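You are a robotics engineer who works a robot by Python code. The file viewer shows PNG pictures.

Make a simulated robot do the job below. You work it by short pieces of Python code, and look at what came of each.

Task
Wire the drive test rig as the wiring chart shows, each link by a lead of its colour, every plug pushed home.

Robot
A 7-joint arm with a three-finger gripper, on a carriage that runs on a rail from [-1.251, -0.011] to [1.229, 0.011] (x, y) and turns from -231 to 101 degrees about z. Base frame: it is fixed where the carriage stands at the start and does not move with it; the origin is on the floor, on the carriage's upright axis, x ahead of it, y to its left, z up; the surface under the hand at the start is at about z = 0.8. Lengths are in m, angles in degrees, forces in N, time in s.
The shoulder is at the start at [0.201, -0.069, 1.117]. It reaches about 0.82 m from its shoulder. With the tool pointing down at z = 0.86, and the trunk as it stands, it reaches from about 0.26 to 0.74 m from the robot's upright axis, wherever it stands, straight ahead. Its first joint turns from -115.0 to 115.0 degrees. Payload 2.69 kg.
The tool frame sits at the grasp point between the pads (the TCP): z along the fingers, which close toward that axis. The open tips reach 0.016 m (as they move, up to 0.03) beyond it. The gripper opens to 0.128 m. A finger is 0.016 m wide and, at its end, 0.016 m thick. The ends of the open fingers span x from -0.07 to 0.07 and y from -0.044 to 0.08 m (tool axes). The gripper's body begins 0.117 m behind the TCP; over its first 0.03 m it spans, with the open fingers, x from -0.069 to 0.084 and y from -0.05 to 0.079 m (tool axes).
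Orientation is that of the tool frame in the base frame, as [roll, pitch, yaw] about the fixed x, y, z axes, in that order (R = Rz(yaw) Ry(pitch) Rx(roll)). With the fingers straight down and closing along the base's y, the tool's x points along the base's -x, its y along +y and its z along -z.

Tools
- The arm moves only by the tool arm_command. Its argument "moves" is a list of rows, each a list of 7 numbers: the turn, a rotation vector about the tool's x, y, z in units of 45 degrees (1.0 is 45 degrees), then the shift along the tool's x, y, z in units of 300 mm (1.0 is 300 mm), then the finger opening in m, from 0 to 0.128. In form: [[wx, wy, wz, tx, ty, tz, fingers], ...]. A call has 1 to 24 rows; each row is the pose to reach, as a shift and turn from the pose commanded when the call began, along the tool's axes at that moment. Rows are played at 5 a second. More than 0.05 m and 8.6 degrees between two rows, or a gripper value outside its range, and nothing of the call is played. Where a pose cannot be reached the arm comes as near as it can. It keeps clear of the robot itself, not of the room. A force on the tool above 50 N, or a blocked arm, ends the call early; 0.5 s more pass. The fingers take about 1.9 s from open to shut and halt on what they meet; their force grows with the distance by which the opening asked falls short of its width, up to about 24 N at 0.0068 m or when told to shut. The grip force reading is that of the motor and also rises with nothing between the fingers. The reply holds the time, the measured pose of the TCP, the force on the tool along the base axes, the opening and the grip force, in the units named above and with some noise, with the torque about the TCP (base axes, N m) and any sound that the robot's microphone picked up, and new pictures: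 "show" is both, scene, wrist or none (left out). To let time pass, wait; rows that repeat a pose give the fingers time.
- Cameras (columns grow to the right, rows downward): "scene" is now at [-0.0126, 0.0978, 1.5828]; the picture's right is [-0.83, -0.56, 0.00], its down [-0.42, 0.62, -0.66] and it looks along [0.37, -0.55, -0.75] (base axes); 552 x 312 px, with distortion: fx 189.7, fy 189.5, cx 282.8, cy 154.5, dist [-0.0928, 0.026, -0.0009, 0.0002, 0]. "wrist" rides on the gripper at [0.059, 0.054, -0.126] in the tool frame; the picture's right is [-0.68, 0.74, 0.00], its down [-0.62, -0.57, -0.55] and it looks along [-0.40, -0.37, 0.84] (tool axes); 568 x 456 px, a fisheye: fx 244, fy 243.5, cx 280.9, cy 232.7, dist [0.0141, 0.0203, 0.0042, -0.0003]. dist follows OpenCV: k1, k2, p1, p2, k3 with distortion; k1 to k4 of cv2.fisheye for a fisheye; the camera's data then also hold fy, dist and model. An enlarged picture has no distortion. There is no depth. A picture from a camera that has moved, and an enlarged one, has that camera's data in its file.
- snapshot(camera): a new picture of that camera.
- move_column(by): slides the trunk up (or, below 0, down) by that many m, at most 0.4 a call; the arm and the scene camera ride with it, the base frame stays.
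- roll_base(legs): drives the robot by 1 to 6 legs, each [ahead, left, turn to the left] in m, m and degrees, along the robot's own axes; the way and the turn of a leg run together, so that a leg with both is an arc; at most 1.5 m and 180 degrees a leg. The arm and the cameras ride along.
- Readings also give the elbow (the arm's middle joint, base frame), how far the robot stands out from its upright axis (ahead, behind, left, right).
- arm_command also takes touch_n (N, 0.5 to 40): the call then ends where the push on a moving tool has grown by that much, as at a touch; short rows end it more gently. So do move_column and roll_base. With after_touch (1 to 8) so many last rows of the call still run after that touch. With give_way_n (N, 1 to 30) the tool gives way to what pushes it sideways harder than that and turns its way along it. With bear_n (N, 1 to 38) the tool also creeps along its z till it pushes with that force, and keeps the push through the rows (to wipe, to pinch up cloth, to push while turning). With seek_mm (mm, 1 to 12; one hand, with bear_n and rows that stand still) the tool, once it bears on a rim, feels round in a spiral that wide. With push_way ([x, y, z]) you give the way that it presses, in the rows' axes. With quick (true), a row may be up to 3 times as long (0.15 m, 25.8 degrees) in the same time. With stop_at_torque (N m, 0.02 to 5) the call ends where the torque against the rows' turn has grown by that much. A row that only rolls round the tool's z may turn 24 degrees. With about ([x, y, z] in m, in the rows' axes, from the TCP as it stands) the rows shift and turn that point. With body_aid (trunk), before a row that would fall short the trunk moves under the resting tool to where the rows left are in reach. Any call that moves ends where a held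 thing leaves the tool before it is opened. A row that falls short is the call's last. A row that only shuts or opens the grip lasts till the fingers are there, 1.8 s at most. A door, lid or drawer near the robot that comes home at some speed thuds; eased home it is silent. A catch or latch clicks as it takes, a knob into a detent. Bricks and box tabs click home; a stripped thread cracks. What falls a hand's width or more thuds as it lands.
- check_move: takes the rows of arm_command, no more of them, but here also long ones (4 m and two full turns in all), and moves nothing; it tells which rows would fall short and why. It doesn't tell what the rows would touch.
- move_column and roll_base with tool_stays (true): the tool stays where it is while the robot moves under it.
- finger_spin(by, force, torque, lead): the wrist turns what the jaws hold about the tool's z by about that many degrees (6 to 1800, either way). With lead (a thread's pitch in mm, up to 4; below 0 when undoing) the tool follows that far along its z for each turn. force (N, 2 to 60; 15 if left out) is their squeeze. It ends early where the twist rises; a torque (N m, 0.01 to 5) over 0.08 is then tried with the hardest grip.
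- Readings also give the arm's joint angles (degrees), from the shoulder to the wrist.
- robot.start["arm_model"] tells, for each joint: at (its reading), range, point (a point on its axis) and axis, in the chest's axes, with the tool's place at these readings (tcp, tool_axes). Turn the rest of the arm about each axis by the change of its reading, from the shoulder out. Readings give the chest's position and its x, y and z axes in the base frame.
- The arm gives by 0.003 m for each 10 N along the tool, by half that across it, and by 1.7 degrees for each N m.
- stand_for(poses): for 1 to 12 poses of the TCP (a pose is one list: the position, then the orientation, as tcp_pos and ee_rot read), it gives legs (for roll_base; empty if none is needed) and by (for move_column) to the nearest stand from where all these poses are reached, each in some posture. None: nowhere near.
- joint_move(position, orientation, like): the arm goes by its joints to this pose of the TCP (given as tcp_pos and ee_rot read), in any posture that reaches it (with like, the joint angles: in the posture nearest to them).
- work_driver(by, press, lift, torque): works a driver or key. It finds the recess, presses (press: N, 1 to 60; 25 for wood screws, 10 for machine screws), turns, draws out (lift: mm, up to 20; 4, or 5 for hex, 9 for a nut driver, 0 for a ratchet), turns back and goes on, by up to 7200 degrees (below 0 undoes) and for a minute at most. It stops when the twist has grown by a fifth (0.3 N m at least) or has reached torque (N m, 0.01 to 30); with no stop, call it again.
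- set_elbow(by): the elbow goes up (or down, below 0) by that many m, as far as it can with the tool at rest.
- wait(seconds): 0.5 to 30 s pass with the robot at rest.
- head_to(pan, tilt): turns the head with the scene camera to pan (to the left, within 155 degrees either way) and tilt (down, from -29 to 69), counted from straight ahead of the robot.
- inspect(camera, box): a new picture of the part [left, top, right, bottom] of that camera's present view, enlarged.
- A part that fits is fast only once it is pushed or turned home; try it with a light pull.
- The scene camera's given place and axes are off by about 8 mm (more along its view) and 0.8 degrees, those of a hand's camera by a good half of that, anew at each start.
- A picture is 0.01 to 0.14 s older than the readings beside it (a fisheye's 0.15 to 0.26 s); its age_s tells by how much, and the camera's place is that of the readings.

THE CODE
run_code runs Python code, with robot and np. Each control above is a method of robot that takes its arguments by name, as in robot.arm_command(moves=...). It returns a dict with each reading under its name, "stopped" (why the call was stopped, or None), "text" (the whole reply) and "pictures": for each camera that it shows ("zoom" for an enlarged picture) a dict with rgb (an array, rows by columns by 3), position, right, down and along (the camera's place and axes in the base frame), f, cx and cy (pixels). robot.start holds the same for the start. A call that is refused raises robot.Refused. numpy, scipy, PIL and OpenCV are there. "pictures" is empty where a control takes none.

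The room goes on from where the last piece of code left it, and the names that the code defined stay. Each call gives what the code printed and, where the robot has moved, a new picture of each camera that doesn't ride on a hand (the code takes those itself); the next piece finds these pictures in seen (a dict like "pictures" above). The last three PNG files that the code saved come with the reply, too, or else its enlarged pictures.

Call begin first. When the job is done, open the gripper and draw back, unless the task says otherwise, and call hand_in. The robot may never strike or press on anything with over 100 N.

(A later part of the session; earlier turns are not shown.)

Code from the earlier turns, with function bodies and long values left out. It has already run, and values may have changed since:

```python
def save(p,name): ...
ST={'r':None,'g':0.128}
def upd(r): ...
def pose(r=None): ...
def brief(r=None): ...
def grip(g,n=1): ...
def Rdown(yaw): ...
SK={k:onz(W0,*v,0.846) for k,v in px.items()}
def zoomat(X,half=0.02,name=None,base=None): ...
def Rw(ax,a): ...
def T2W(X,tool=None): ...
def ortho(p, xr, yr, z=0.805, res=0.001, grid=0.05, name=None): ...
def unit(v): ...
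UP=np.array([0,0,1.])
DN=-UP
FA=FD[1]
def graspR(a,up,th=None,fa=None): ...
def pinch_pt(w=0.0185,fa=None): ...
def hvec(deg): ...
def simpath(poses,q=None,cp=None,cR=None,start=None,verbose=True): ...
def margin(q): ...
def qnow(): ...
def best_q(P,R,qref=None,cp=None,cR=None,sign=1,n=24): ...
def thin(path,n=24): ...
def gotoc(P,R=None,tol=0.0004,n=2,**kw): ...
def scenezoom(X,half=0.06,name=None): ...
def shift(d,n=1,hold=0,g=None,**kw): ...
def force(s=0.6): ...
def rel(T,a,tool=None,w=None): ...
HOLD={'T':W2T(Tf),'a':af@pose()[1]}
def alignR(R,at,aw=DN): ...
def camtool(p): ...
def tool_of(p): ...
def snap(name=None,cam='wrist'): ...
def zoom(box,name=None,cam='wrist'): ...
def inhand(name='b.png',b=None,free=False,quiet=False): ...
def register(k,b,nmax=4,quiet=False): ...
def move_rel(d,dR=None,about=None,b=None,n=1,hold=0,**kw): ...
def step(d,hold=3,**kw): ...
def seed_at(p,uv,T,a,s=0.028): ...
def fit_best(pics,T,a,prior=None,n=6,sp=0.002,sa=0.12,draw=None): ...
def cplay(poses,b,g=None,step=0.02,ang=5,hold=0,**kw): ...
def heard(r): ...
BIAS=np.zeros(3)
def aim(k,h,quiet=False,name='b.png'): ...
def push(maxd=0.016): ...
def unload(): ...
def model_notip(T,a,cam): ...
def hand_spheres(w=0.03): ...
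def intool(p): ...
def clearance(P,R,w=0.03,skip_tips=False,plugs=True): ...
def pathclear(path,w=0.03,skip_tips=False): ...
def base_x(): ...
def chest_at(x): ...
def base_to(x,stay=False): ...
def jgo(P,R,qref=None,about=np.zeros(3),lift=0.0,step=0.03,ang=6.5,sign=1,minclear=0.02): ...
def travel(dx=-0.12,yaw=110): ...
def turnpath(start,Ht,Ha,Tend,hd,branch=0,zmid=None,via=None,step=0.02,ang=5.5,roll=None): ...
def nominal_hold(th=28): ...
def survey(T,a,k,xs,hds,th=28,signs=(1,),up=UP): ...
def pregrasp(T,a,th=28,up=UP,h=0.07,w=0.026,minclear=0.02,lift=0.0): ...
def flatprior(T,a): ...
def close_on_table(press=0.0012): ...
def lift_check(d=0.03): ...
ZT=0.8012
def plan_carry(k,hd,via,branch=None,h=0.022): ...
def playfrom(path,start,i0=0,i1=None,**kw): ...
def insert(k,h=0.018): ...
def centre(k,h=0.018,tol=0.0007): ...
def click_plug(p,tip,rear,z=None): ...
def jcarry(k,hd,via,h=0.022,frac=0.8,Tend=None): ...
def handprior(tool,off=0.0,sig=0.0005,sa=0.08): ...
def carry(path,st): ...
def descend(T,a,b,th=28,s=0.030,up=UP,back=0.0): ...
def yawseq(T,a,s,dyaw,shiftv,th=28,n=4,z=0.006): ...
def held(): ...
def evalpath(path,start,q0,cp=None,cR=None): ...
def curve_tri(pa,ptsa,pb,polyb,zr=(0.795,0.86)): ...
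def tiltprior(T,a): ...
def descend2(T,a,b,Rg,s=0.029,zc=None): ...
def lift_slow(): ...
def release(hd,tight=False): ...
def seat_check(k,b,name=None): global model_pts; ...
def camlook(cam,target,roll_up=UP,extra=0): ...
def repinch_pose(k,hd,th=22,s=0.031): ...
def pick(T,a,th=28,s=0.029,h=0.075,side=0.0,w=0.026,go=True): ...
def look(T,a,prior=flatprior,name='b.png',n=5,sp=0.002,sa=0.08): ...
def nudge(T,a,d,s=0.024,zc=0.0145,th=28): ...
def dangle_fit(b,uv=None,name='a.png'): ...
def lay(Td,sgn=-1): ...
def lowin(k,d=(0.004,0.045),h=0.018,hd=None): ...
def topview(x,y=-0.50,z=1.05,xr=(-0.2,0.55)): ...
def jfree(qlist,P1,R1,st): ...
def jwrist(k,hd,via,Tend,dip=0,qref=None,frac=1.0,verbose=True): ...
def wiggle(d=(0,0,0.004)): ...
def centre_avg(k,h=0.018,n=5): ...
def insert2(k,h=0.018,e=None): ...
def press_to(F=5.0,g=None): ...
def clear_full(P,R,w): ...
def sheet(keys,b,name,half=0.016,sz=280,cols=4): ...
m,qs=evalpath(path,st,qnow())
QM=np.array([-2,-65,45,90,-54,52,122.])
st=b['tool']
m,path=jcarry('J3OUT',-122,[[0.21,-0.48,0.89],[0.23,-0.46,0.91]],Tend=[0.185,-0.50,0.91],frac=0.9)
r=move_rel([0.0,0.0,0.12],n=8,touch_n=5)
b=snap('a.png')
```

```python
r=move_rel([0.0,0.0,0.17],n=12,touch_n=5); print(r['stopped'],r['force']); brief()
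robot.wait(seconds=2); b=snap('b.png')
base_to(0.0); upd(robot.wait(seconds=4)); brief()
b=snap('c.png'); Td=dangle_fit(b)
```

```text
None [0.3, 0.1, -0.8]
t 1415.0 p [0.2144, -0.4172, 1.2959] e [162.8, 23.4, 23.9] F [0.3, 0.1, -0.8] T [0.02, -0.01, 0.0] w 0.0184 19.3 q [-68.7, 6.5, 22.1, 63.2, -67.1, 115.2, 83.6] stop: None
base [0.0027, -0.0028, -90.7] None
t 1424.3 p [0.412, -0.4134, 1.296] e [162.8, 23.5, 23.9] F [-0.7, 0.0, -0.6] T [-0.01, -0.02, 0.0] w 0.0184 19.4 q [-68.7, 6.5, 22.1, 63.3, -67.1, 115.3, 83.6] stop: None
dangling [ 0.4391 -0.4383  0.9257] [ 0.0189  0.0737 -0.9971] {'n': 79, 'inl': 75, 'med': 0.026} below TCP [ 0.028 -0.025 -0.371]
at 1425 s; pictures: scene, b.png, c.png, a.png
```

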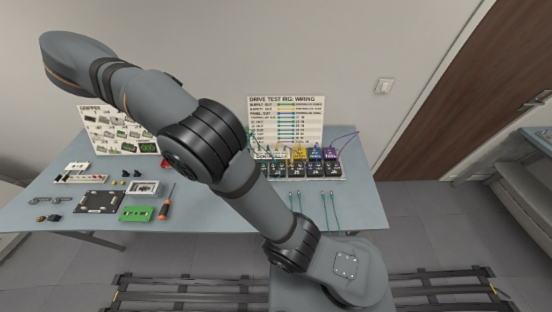

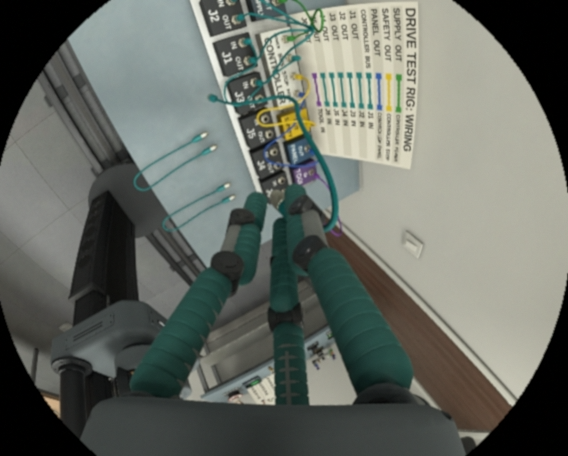

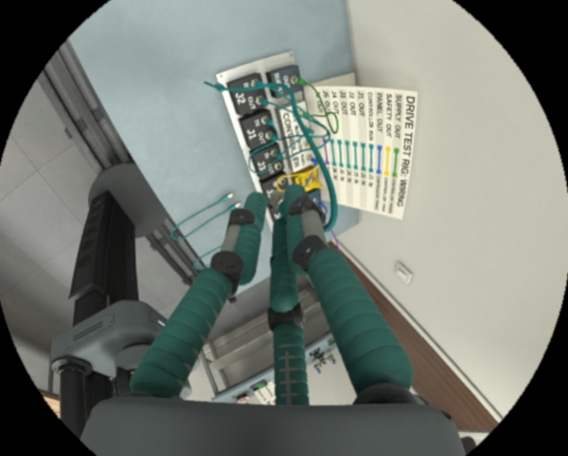

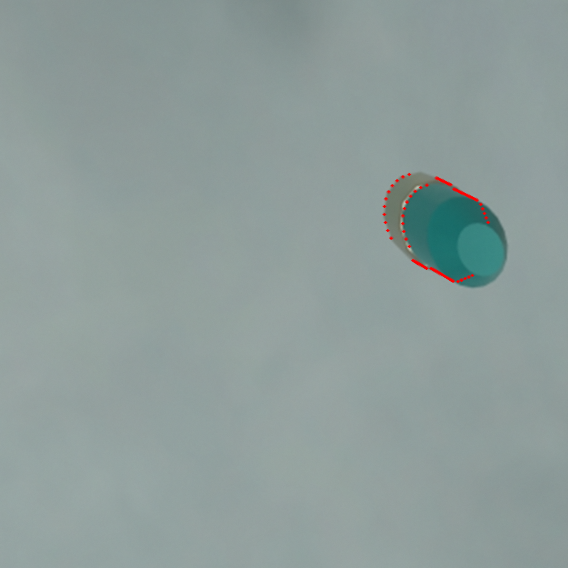

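```python
upd(robot.wait(seconds=3)); b=snap(); zoom([180,50,260,130],'a.png'); 
upd(robot.wait(seconds=0.7)); b=snap(); zoom([180,50,260,130],'b.png'); scenezoom([0.42,-0.43,1.05],0.28,'c.png'); brief()
```

```text
t 1433.0 p [0.412, -0.4134, 1.296] e [162.8, 23.5, 23.9] F [-0.6, -0.7, 0.2] T [-0.02, 0.03, -0.02] w 0.0184 19.2 q [-68.7, 6.5, 22.1, 63.3, -67.1, 115.3, 83.6] stop: None
at 1434 s; pictures: scene, a.png, b.png, c.png
```

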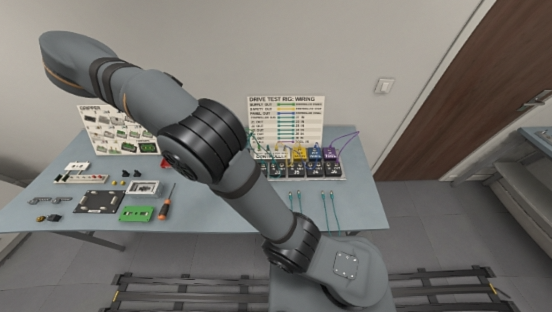

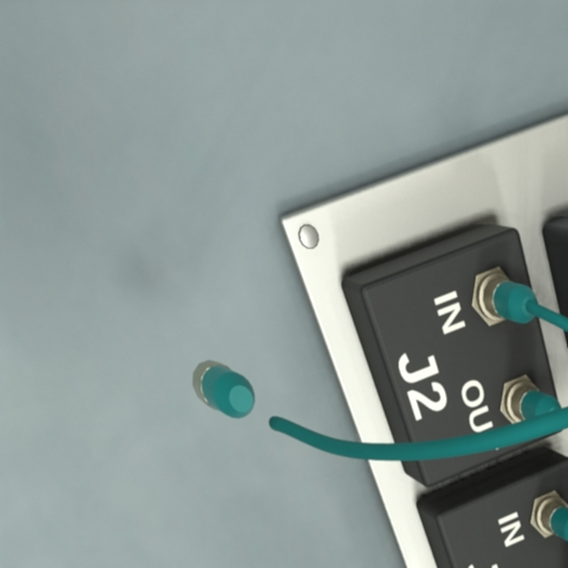

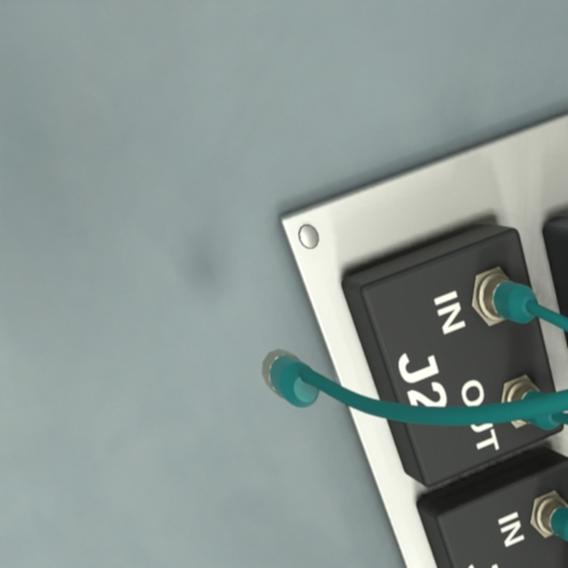

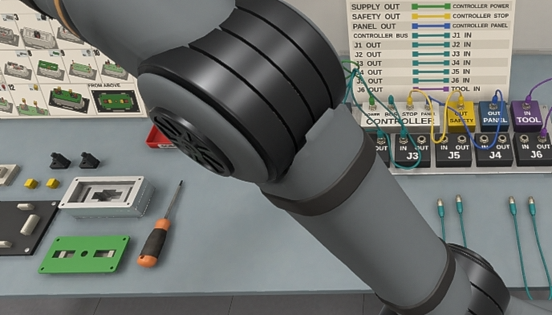

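```python
upd(robot.wait(seconds=8))
obs=[]
for i in range(4):
    b=snap(); obs.append(dangle_fit(b,name=None)); upd(robot.wait(seconds=0.5))
P0,R0=pose()
seq=[(P0+[-0.02,0.025,0],R0),(P0+[-0.02,0.025,-0.12],R0),(P0+[-0.07,0.025,-0.16],R0),(P0+[-0.11,0.02,-0.19],R0),(P0+[-0.11,0.0,-0.29],R0)]
qs,w=simpath(seq)
```

```text
dangling [-0.3682 -1.1095 -2.9973] [ 0.0071  0.0103 -0.9999] {'n': 39, 'inl': 39, 'med': 0.001} below TCP [-0.78  -0.696 -4.294]
dangling [-0.0334 -0.843  -1.431 ] [ 0.0057  0.0025 -1.    ] {'n': 36, 'inl': 36, 'med': 0.002} below TCP [-0.445 -0.43  -2.728]
dangling [ 0.1417 -0.6998 -0.5842] [-0.0337 -0.0014 -0.9994] {'n': 46, 'inl': 46, 'med': 0.009} below TCP [-0.27  -0.286 -1.881]
dangling [-0.0472 -0.8541 -1.4987] [ 0.0044  0.0074 -1.    ] {'n': 39, 'inl': 39, 'med': 0.001} below TCP [-0.459 -0.441 -2.796]
[-70.   7.  15.  74. -65. 111.  89.] 0.0
[-71.   7.  17. 101. -54.  79. 117.] 0.0
[-69.  10.  13. 118. -54.  63. 128.] 0.0
[-67.  12.  11. 130. -57.  52. 137.] 0.0
[-67.  14.  30. 133. -79.  35. 171.] 0.0
at 1445 s; pictures: scene, 2415_zoom.png, 2418_zoom.png, 2421_zoom.png
```

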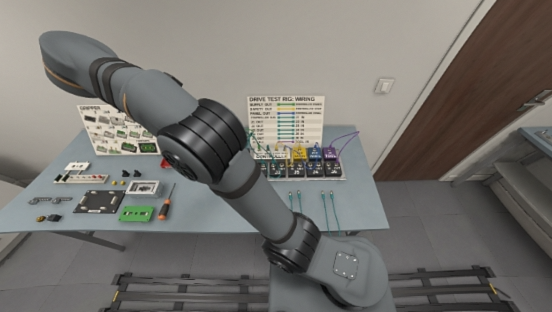

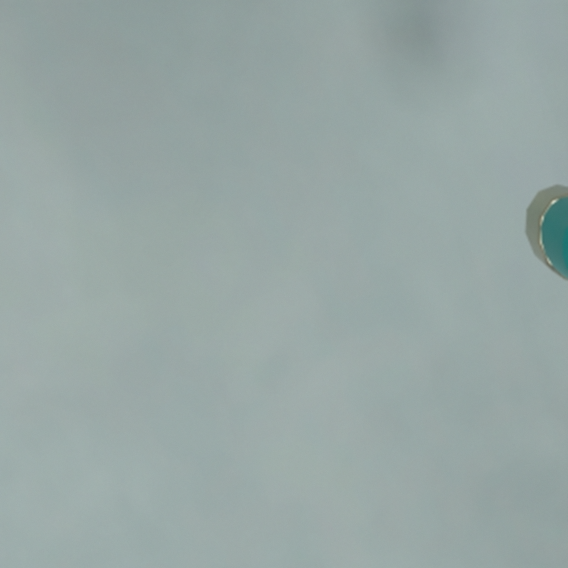

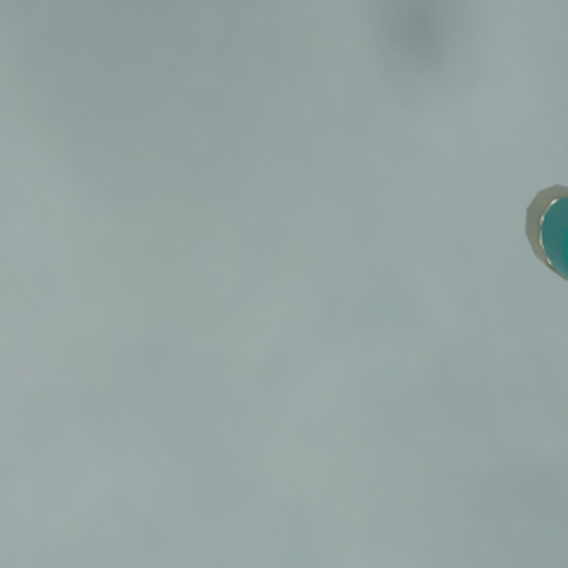

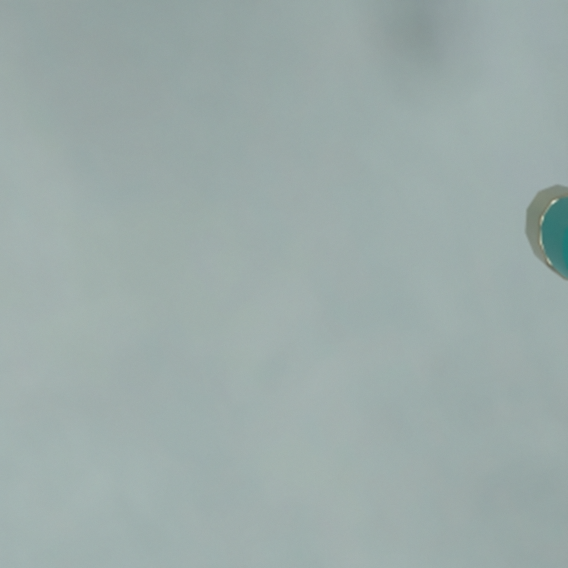

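```python
b=snap(); P0=b['tool'][0]; X=P0+[0.03,-0.045,-0.371]
z=zoomat(X+[0,0,0.025],0.04,None,b)
Td,ad,inf=fit_best([z],X,DN,lambda T,a:[a[0]/0.1,a[1]/0.1],n=14,sp=0.006,sa=0.08,draw='a.png'); print(Td,Td-P0,inf)
if inf['inl']>50 and abs(Td[2]-X[2])<0.02:
    shift([0.42-Td[0],-0.415-Td[1],0],n=10); upd(robot.wait(seconds=3))
    shift([0,0,-(Td[2]-ZT-0.003)],n=10); shift([-0.05,0,-0.04],n=8); shift([-0.04,0,-0.035],n=6); shift([0,-0.02,-0.06],n=6); force(0.5); brief()
    b=snap('b.png')
```

```text
[ 0.4231 -0.4683  0.9102] [ 0.0118 -0.0549 -0.3867] {'n': 79, 'inl': 70, 'med': 0.045}
t 1459.7 p [0.3182, -0.381, 1.0546] e [162.8, 23.5, 23.9] F [-0.2, -0.4, 0.1] T [0.0, 0.03, 0.01] w 0.0182 19.7 q [-68.3, 8.9, 20.7, 131.9, -63.0, 44.0, 154.3] stop: None
at 1460 s; pictures: scene, a.png, b.png
```

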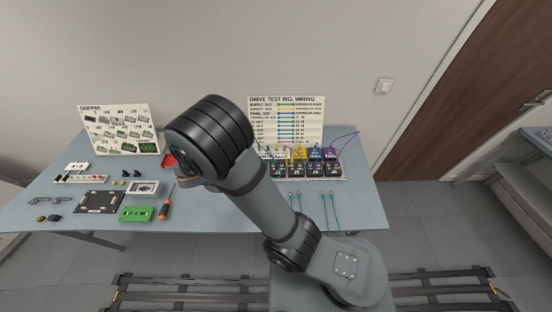

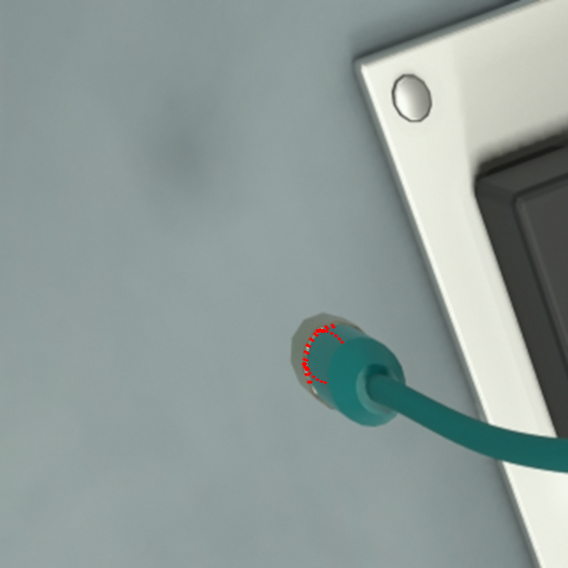

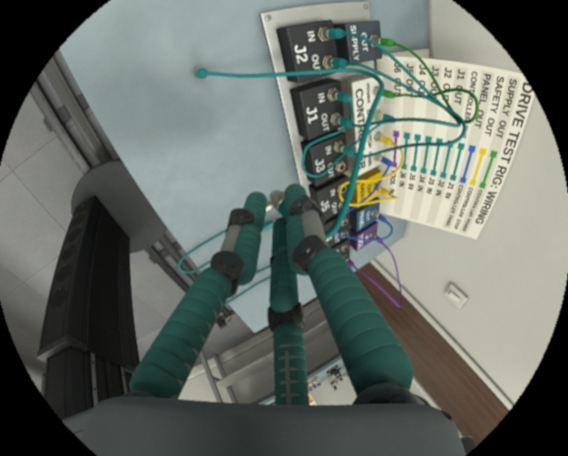

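```python
zoom([175,50,235,100],'a.png')
base_to(-0.12); upd(robot.wait(seconds=1)); brief()
b=snap('b.png')
```

```text
base [-0.1129, -0.0042, -90.5] None
t 1464.2 p [0.1972, -0.382, 1.054] e [162.9, 23.5, 23.9] F [0.2, 0.1, -0.8] T [-0.01, 0.0, 0.03] w 0.0182 19.7 q [-68.3, 8.9, 20.8, 131.9, -63.0, 44.0, 154.4] stop: None
at 1464 s; pictures: scene, a.png, b.png
```

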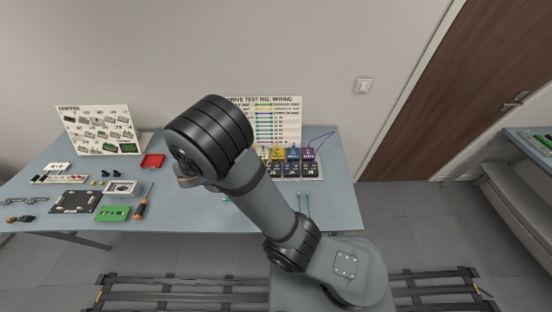

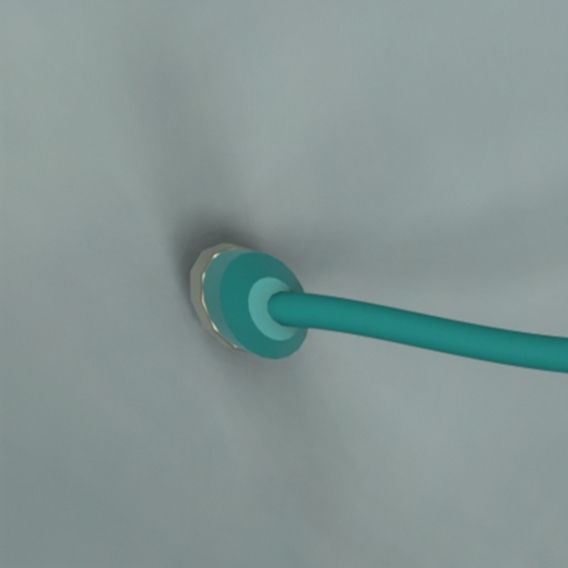

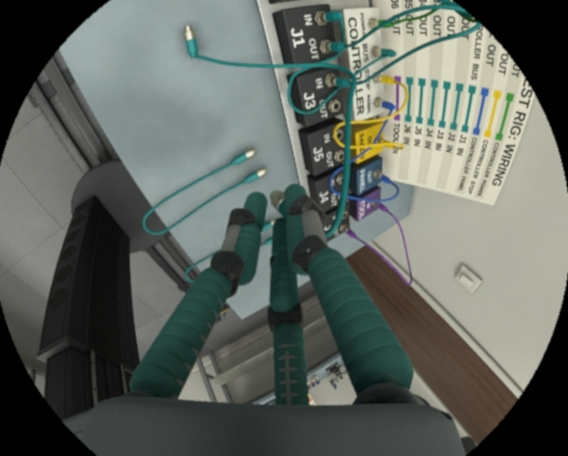

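```python
move_rel([0.0,-0.06,-0.03],n=8)
base_to(-0.17,stay=True)
b=snap(); T,a,inf=inhand(None,b)
R=alignR(graspR(DN,-hvec(-120)),HOLD['a'])
seq=[(np.array([0.175,-0.53,0.90])-R@HOLD['T'],R)]
qs,w=simpath(seq)
cplay(seq,b,step=0.012); force(0.6); brief()
b=snap('b.png'); zoomat(SK['J3OUT']+[0,0,0.015],0.06,'a.png',b)
```

```text
base [-0.1732, -0.0015, -90.5] None
pinch 28.3 mm from tip, axis offset (A,side,z) [-1.8 -0.   1. ] mm, theta 29.3, side angle -1.9 {'n': 40, 'inl': 40, 'med': 0.01}
[-59.   9.  52. 103. -71.  38. 154.] 0.0
t 1472.4 p [0.1858, -0.5118, 0.9434] e [162.3, 24.3, 25.7] F [0.2, -0.3, -0.4] T [-0.02, -0.01, -0.02] w 0.0182 19.4 q [-59.3, 8.9, 52.0, 103.1, -71.5, 38.4, 155.4] stop: None
at 1472 s; pictures: scene, b.png, a.png
```

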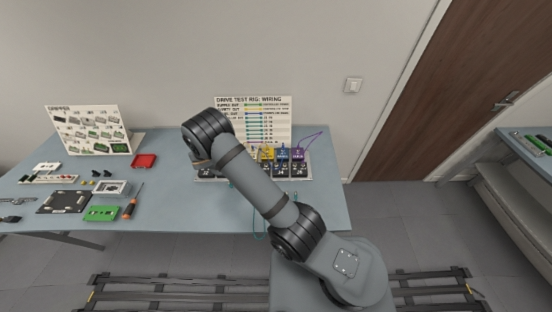

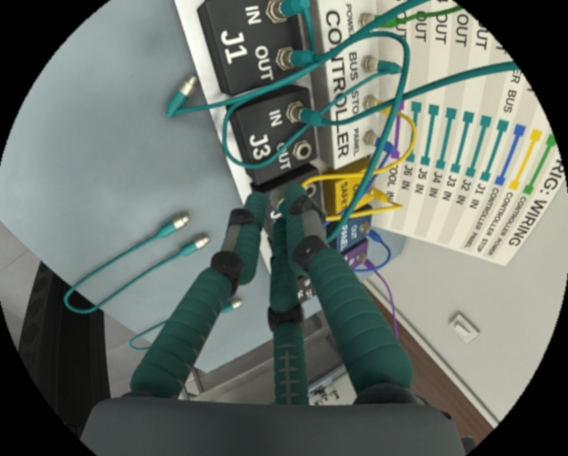

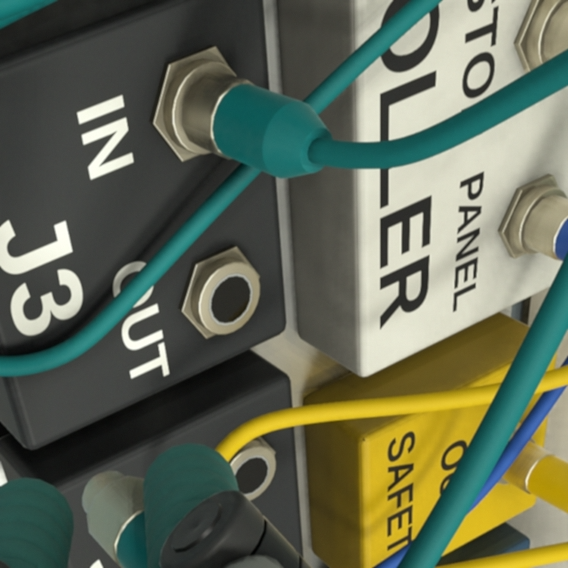

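```python
b=snap(); T,a,inf=inhand(None,b)
R=alignR(b['tool'][1],HOLD['a']); X=SK['J3OUT']
seq=[(X+[-0.003,0.0,0.04]-R@HOLD['T'],R),(X+[-0.001,0,0.018]-R@HOLD['T'],R)]
print([clearance(P,R_,0.018) for P,R_ in seq])
cplay(seq,b,step=0.008,touch_n=5); force(0.6); brief()
b=snap('b.png'); zoomat(SK['J3OUT']+[0,0,0.015],0.04,'a.png',b)
```

```text
pinch 28.3 mm from tip, axis offset (A,side,z) [-1.6  0.   0.9] mm, theta 29.4, side angle -1.9 {'n': 43, 'inl': 43, 'med': 0.007}
[(np.float64(0.027267451909785904), 'plugs'), (np.float64(0.017408253244912218), 'plugs')]
t 1476.9 p [0.1797, -0.5753, 0.9104] e [162.3, 24.3, 25.7] F [-0.3, -0.7, 0.5] T [0.0, -0.02, -0.02] w 0.0182 19.6 q [-53.8, 8.7, 62.0, 88.4, -68.2, 38.7, 145.7] stop: None
at 1477 s; pictures: scene, b.png, a.png
```

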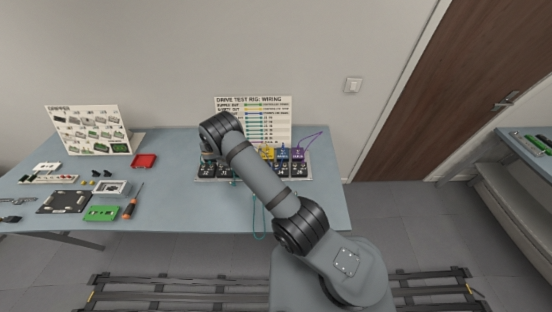

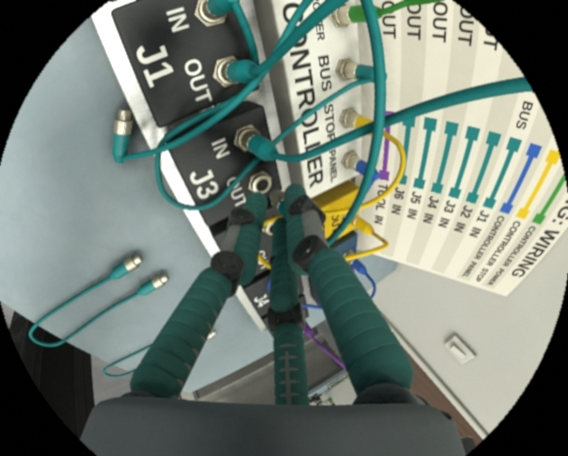

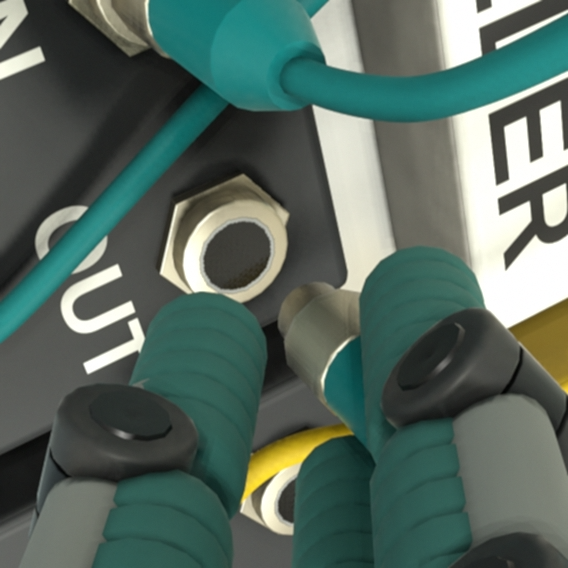

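```python
if insert2('J3OUT'):
    release(-120); move_rel([0.01,0.03,0.05],n=3); force(0.5); b=snap('a.png')
```

```text
pinch 28.2 mm from tip, axis offset (A,side,z) [-1.6  0.   0.9] mm, theta 29.3, side angle -1.7 {'n': 36, 'inl': 35, 'med': 0.02}
reg ['J3OUT'] d [-0.25  1.22 -0.21] res 0.8
tip error mm [-0.51 -2.27  0.1 ] tilt [ 0.2 -0.3] {'n': 36, 'inl': 35, 'med': 0.02}
tip error mm [ 2.94  0.44 -0.45] tilt [9.2 2.6] {'n': 35, 'inl': 30, 'med': 0.063}
tip error mm [ 1.99  3.59 -0.12] tilt [3.5 5.9] {'n': 40, 'inl': 30, 'med': 0.095}
tip error mm [-1.8  -1.21 -0.24] tilt [-2.7 -0.5] {'n': 37, 'inl': 23, 'med': 0.13}
tip error mm [4.78 5.58 0.41] tilt [ 9.1 10. ] {'n': 39, 'inl': 29, 'med': 0.097}
tip error mm [-1.98 -1.9   0.39] tilt [-5.6 -2.7] {'n': 32, 'inl': 21, 'med': 0.097}
mean err [-1.98 -1.9   0.39] sd [0. 0. 0.]
tip error mm [-2.66 -3.58  1.33] tilt [ -4.1 -11.5] {'n': 35, 'inl': 33, 'med': 0.04}
mean err [-2.66 -3.58  1.33] sd [0. 0. 0.]
tip error mm [ 0.43  1.79 -2.23] tilt [0.4 5. ] {'n': 33, 'inl': 24, 'med': 0.078}
mean err [ 0.43  1.79 -2.23] sd [0. 0. 0.]
not centred
at 1488 s; pictures: scene, b.png
```

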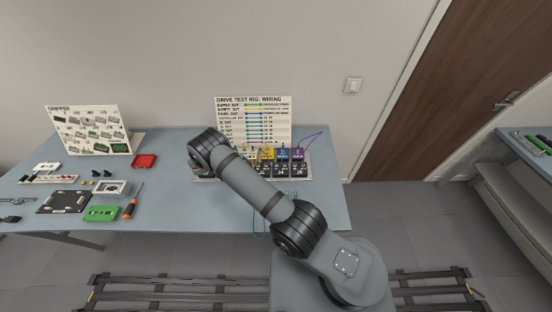

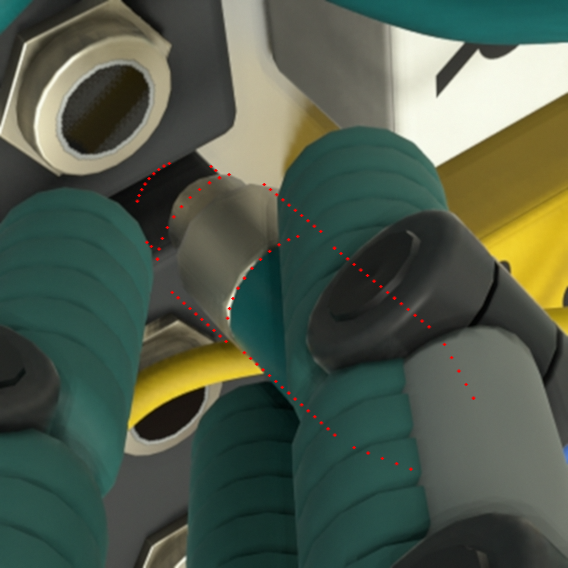

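```python
brief()
def hold_from(s,offA,offz,th,side):
    S=np.cross(UP,FA); a=unit(np.cos(np.radians(side))*(np.cos(np.radians(th))*UP+np.sin(np.radians(th))*FA)+np.sin(np.radians(side))*S)
    return pinch_pt(ST['r']['gripper_width'])+FA*offA*1e-3+UP*offz*1e-3+a*s*1e-3,a
b=snap(); tool=b['tool']
Ht,Ha=hold_from(28.3,-1.6,0.9,29.3,-1.9); print(rel(T2W(Ht,tool),tool[1]@Ha,tool), tool[1]@Ha)
```

```text
t 1488.0 p [0.1827, -0.5711, 0.9067] e [158.1, 36.7, 23.0] F [0.1, 0.6, -0.9] T [-0.02, 0.0, 0.03] w 0.0182 19.3 q [-56.6, 4.6, 69.5, 81.7, -80.1, 54.7, 151.0] stop: None
pinch 28.3 mm from tip, axis offset (A,side,z) [-1.6  0.   0.9] mm, theta 29.3, side angle -1.9 [-0.1713 -0.1496 -0.9738]
at 1488 s; pictures: none, as the robot has not moved
```

```python
HOLD['T'],HOLD['a']=Ht.copy(),Ha.copy()
def aim(k,h,quiet=False,name='b.png'):
    b=snap(); old=(HOLD['T'].copy(),HOLD['a'].copy()); T,a,inf=inhand(name,b,quiet=quiet)
    dT=np.linalg.norm(HOLD['T']-old[0]); da=np.degrees(np.linalg.norm(HOLD['a']-old[1]))
    if inf['inl']<40 and (dT>0.0006 or da>1.0) or inf['inl']<0.88*inf['n'] and (dT>0.001 or da>2):
        HOLD['T'],HOLD['a']=old; T=T2W(old[0],b['tool']); a=b['tool'][1]@old[1]; inf=dict(inf,kept=1)
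    X=register(k,b,quiet=quiet); T=T+b['tool'][1]@BIAS
    e=X+[0,0,h]-T; print('tip error mm',np.round(-e*1e3,2),'tilt',np.round(np.degrees(a[:2]),1),inf)
    return e,a,X,T
R=alignR(graspR(DN,-hvec(-120)),HOLD['a']); X=SK['J3OUT']
cplay([(X+[0,0,0.019]-R@HOLD['T'],R)],b,ang=3); force(0.6)
e=centre('J3OUT',tol=0.0008); print(e)
```

```text
pinch 27.9 mm from tip, axis offset (A,side,z) [-1.6  0.   1.1] mm, theta 33.7, side angle 2.0 {'n': 36, 'inl': 29, 'med': 0.061}
reg ['J3OUT'] d [-0.05  0.55 -0.14] res 0.3
tip error mm [ 1.63 -0.28  0.81] tilt [-0.  -0.1] {'n': 36, 'inl': 29, 'med': 0.061, 'kept': 1}
tip error mm [ 0.2  -0.23  0.24] tilt [-0.  -0.1] {'n': 34, 'inl': 31, 'med': 0.049, 'kept': 1}
[ 0.0002 -0.0002  0.0002]
at 1491 s; pictures: scene, b.png
```

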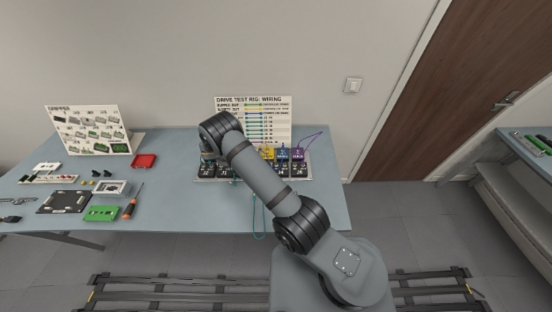

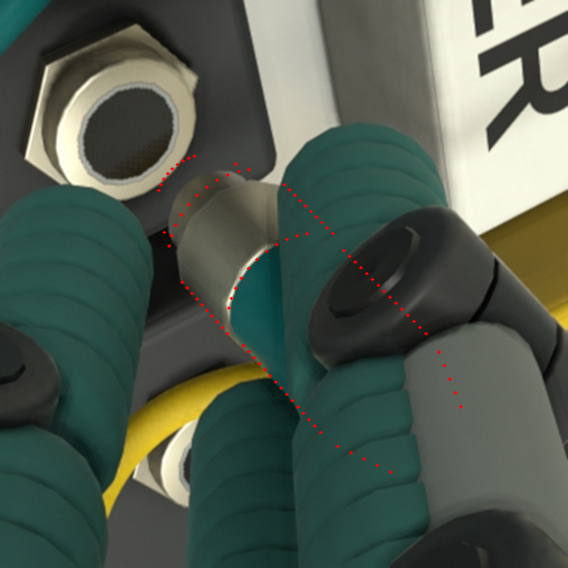

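```python
if insert2('J3OUT',e=e):
    release(-120); move_rel([0.01,0.03,0.05],n=3); force(0.5); b=snap('a.png')
```

```text
touch stopped in row 10: [0.9, 0.4, -0.5]
push [-0.3, 0.3, 12.0] [-0.2, 0.17, -0.03] [] 
   10 [-0.89, -0.47, 9.76] [-0.18, 0.17, -0.03] 0.0182 ['heard: snap']
   12 [-0.37, 0.47, 12.12] [-0.22, 0.11, 0.01] 0.0182 []
   14 [-0.46, 1.46, 14.35] [-0.21, 0.18, -0.02] 0.0182 []
unloaded [ 1.4  2.6 -0.2]
pull [2.23, 2.19, -2.52]
press again [1.01, 1.42, 9.88] []
unloaded [2.5 0.  0.2]
t 1513.5 p [0.2079, -0.5259, 0.9547] e [162.5, 24.1, 25.5] F [0.9, -0.3, 0.3] T [0.03, 0.0, 0.0] w 0.034 0.1 q [-56.2, 4.2, 53.4, 94.9, -63.7, 43.5, 144.9] stop: None
at 1515 s; pictures: scene, b.png, a.png
```

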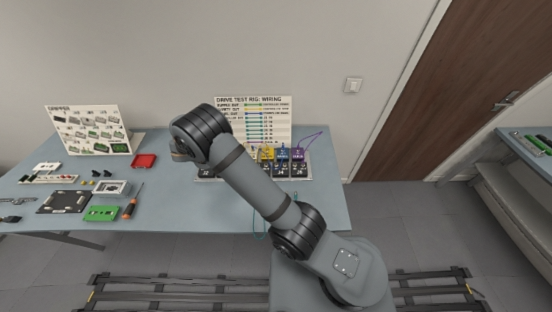

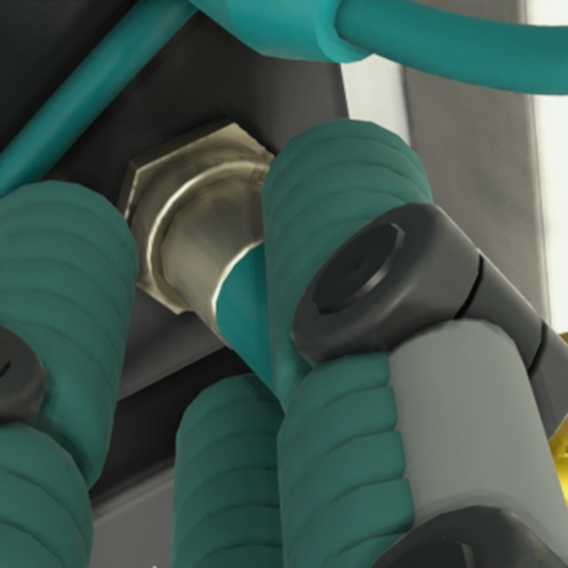

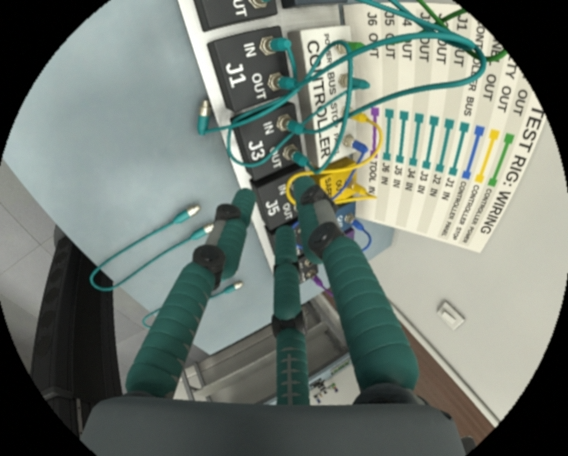

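```python
zoom([250,20,400,180],'a.png'); zoom([180,70,300,180],'c.png')
T,a=click_plug(b,(205,100),(202,134)); T,a,b=look(T,a,tiltprior,n=8,sp=0.003)
```

```text
plug [ 0.2663 -0.5128  0.8079] [ 0.8936 -0.4465 -0.0459] {'n': 91, 'inl': 89, 'med': 0.059} moved [-1.  -1.3 -0.6]
at 1515 s; pictures: a.png, c.png, b.png
```

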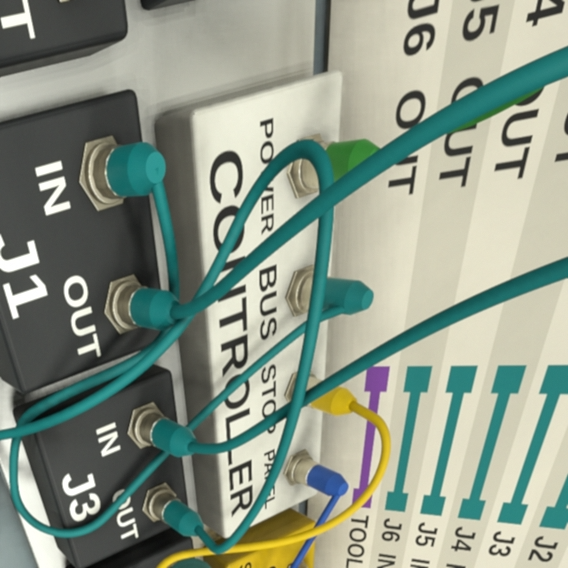

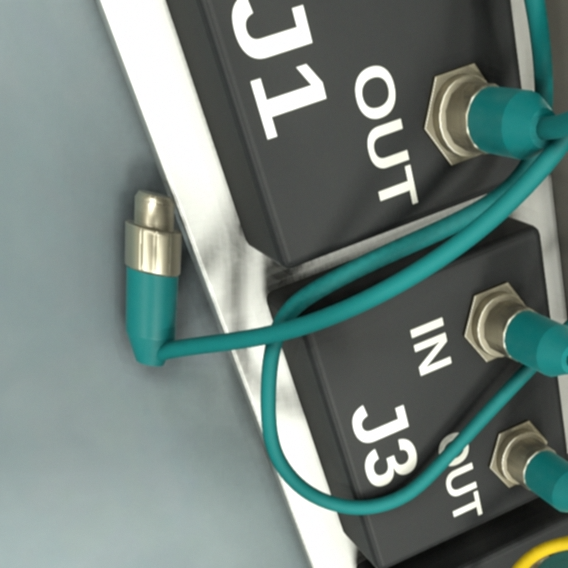

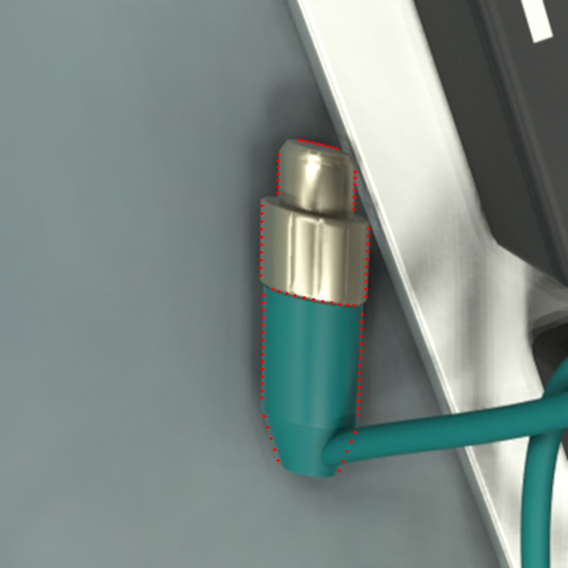

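```python
T4=(T.copy(),a.copy()); aa=hvec(-30)
Rg=graspR(aa,UP,28); Cc=T-unit([a[0],a[1],0])*0.031; Cc[2]=0.8105; Pg=Cc-Rg@pinch_pt(0.024)
print(clearance(Pg,Rg,0.024,True))
for x in (0.15,0.22,0.30,0.38):
    cp,cR=chest_at(x); q=best_q(Pg,Rg,qref=np.array([10,30,75,100,100,70,30.]),cp=cp,cR=cR,n=14); print(x,None if q is None else (np.round(q),round(margin(q))))
```

```text
(np.float64(0.0189370485756877), 'table')
0.15 (array([  4.,  35.,  94., 116.,  77.,  72., -24.]), 31)
0.22 (array([ 10.,  39.,  92., 109.,  64.,  67., -11.]), 38)
0.3 (array([12., 46., 91., 95., 45., 70.,  5.]), 52)
0.38 (array([27., 32., 92., 82., 36., 77., 14.]), 63)
at 1515 s; pictures: none, as the robot has not moved
```

```python
move_rel([0.0,0.06,0.05],n=4); grip(0.024); w=0.024
jgo([base_x()+0.15,-0.42,1.07],Rw([1,0,0],10)@Rdown(110))
base_to(0.31)
jgo(Pg+[-0.02,0.03,0.085],Rg,qref=np.array([12,46,91,95,45,70,5.])); force(0.6); brief()
T,a,b=look(*T4,tiltprior,n=6,sp=0.003); save(b,'a.png')
```

```text
jgo n 15 q [-19.  -2.  14. 127. -10.  57. -17.] err 0.0 margin 20 clear (np.float64(0.189), 'plugs', 0) ymin -0.436
base [0.3152, 0.005, -90.9] None
jgo n 25 q [ 22.  39.  74. 113.  42.  69.   4.] err 0.0001 margin 21 clear (np.float64(0.065), 'rig', 24) ymin -0.461
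t 1530.6 p [0.205, -0.4627, 0.9156] e [-137.0, -49.9, -80.6] F [0.7, 0.8, 0.1] T [0.03, -0.01, -0.01] w 0.0242 0.1 q [22.0, 39.2, 73.7, 113.1, 42.3, 68.6, 4.2] stop: None
plug [ 0.2679 -0.514   0.8094] [ 0.8996 -0.4365 -0.0105] {'n': 85, 'inl': 82, 'med': 0.016} moved [ 1.6 -1.1  1.5]
at 1531 s; pictures: scene, b.png, a.png
```

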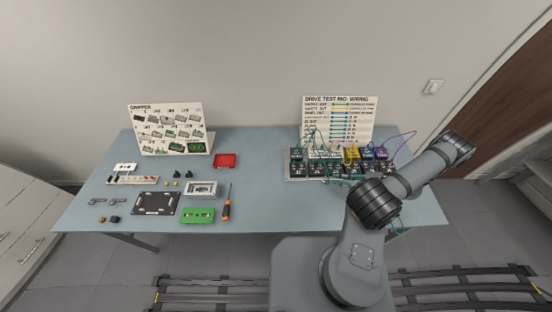

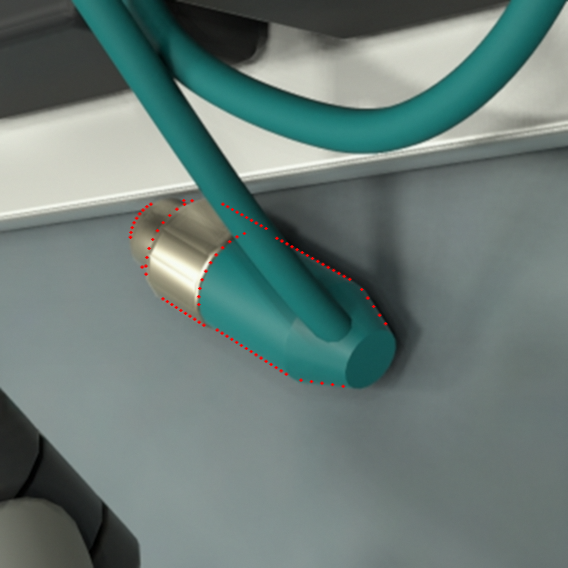

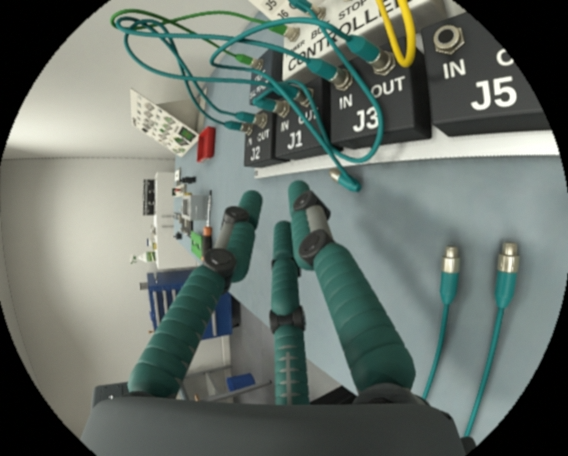

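```python
ap=unit([a[0],a[1],0]); nrm=np.cross(UP,ap)   # nrm points toward the robot side
print(nrm)
def P_at(s,off,z,R=Rg):
    C=T-ap*s+nrm*off; C[2]=z; return C-R@pinch_pt(w)
bprev=b
r=cplay([(P_at(0.060,0.010,0.86),Rg),(P_at(0.060,0.010,0.8205),Rg)],b,step=0.008,touch_n=3); force(0.5)
b=snap()
if not r['stopped']:
    r=cplay([(P_at(0.048,0.0,0.8205),Rg)],b,step=0.003,touch_n=3); force(0.5)
brief(); b=snap('a.png'); zoomat(T-ap*0.035+[0,0,0.01],0.04,'b.png',b); print(T2W(pinch_pt(w),b['tool']))
```

```text
[ 0.4365  0.8997 -0.    ]
t 1536.7 p [0.2119, -0.4873, 0.8409] e [-136.2, -49.6, -81.2] F [0.0, -0.4, -0.1] T [0.0, 0.02, -0.01] w 0.0242 0.1 q [21.5, 34.9, 88.3, 96.8, 45.3, 70.2, 6.0] stop: None
[ 0.2255 -0.4951  0.8221]
at 1537 s; pictures: scene, a.png, b.png
```

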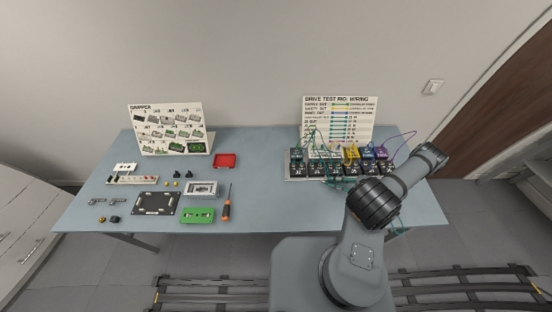

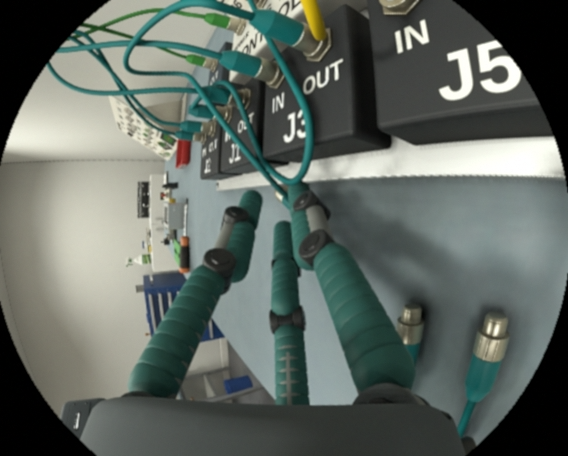

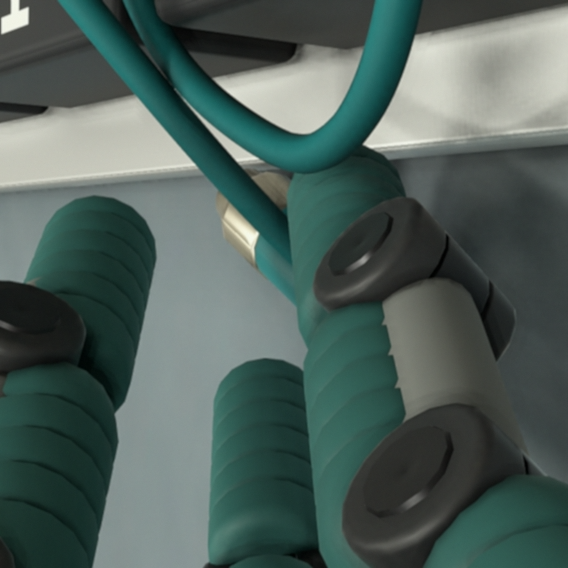

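```python
r=cplay([(P_at(0.036,0.001,0.8195),Rg),(P_at(0.031,0.005,0.8185),Rg),(P_at(0.031,0.012,0.816),Rg)],b,step=0.002,touch_n=4); force(0.5); brief()
b=snap('a.png'); z=zoomat(T-ap*0.022+nrm*0.01,0.035,'c.png',b); print(T2W(pinch_pt(w),b['tool']))
T2,a2,inf=fit_best([z],T+nrm*0.009,a,tiltprior,n=10,sp=0.003,sa=0.15,draw='b.png'); print(T2,a2,inf,rel(T2,a2,b['tool']))
```

```text
t 1540.6 p [0.2302, -0.4809, 0.8345] e [-137.1, -49.8, -80.6] F [-0.5, 0.0, 0.1] T [-0.01, 0.01, 0.01] w 0.0242 0.3 q [19.2, 37.2, 89.4, 99.8, 48.7, 68.1, 1.6] stop: None
[ 0.2453 -0.4882  0.8146]
[ 0.2838 -0.5055  0.8072] [ 0.9197 -0.3923 -0.0159] {'n': 54, 'inl': 52, 'med': 0.024} pinch 42.3 mm from tip, axis offset (A,side,z) [-5.9  0.8  3.1] mm, theta 27.2, side angle -6.9
at 1541 s; pictures: scene, a.png, c.png, b.png
```

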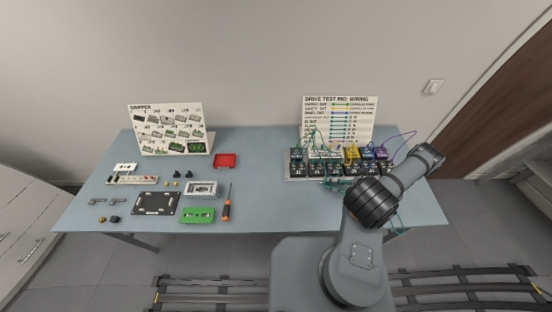

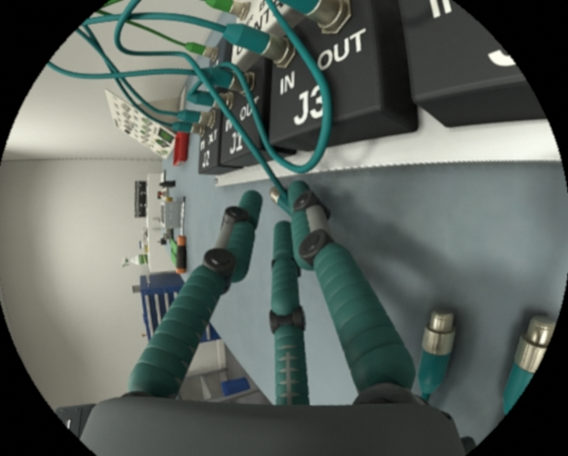

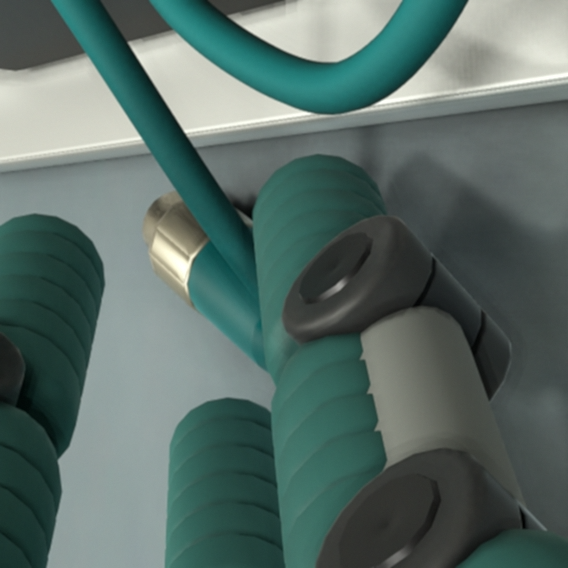

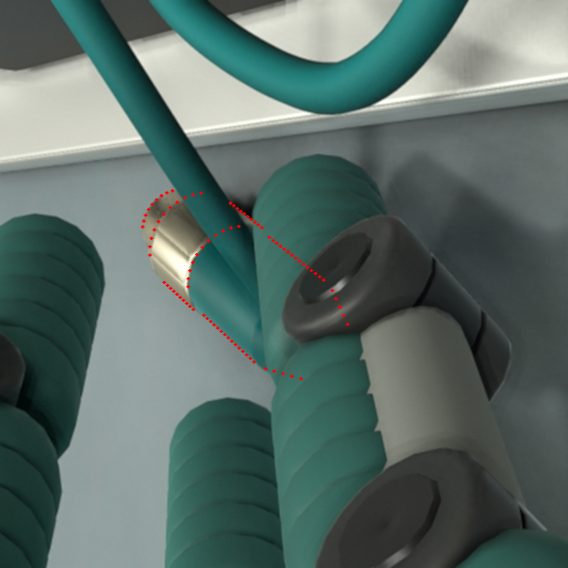

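```python
r=move_rel([0.07,0.003,0.0],n=20,touch_n=4); print(r['stopped'],r['force']); force(0.5)
b=snap('c.png')
r=move_rel([-0.025,0.012,0.004],n=8,touch_n=4); print(r['stopped'],r['force'])
r=move_rel([-0.01,0.015,0.06],n=8,touch_n=4); force(0.8); brief()
b=snap('a.png'); ortho(b,(0.15,0.45),(-0.62,-0.40),z=0.8085,res=0.0005,name='b.png');
```

```text
None [-0.9, -1.0, 0.0]
None [-0.2, -0.4, 0.7]
t 1551.4 p [0.2667, -0.4504, 0.8985] e [-137.1, -50.0, -80.8] F [0.6, -1.2, -0.2] T [-0.03, -0.02, 0.0] w 0.0242 0.1 q [14.9, 45.1, 77.5, 121.3, 52.9, 62.9, -7.2] stop: None
at 1551 s; pictures: scene, c.png, a.png, b.png
```

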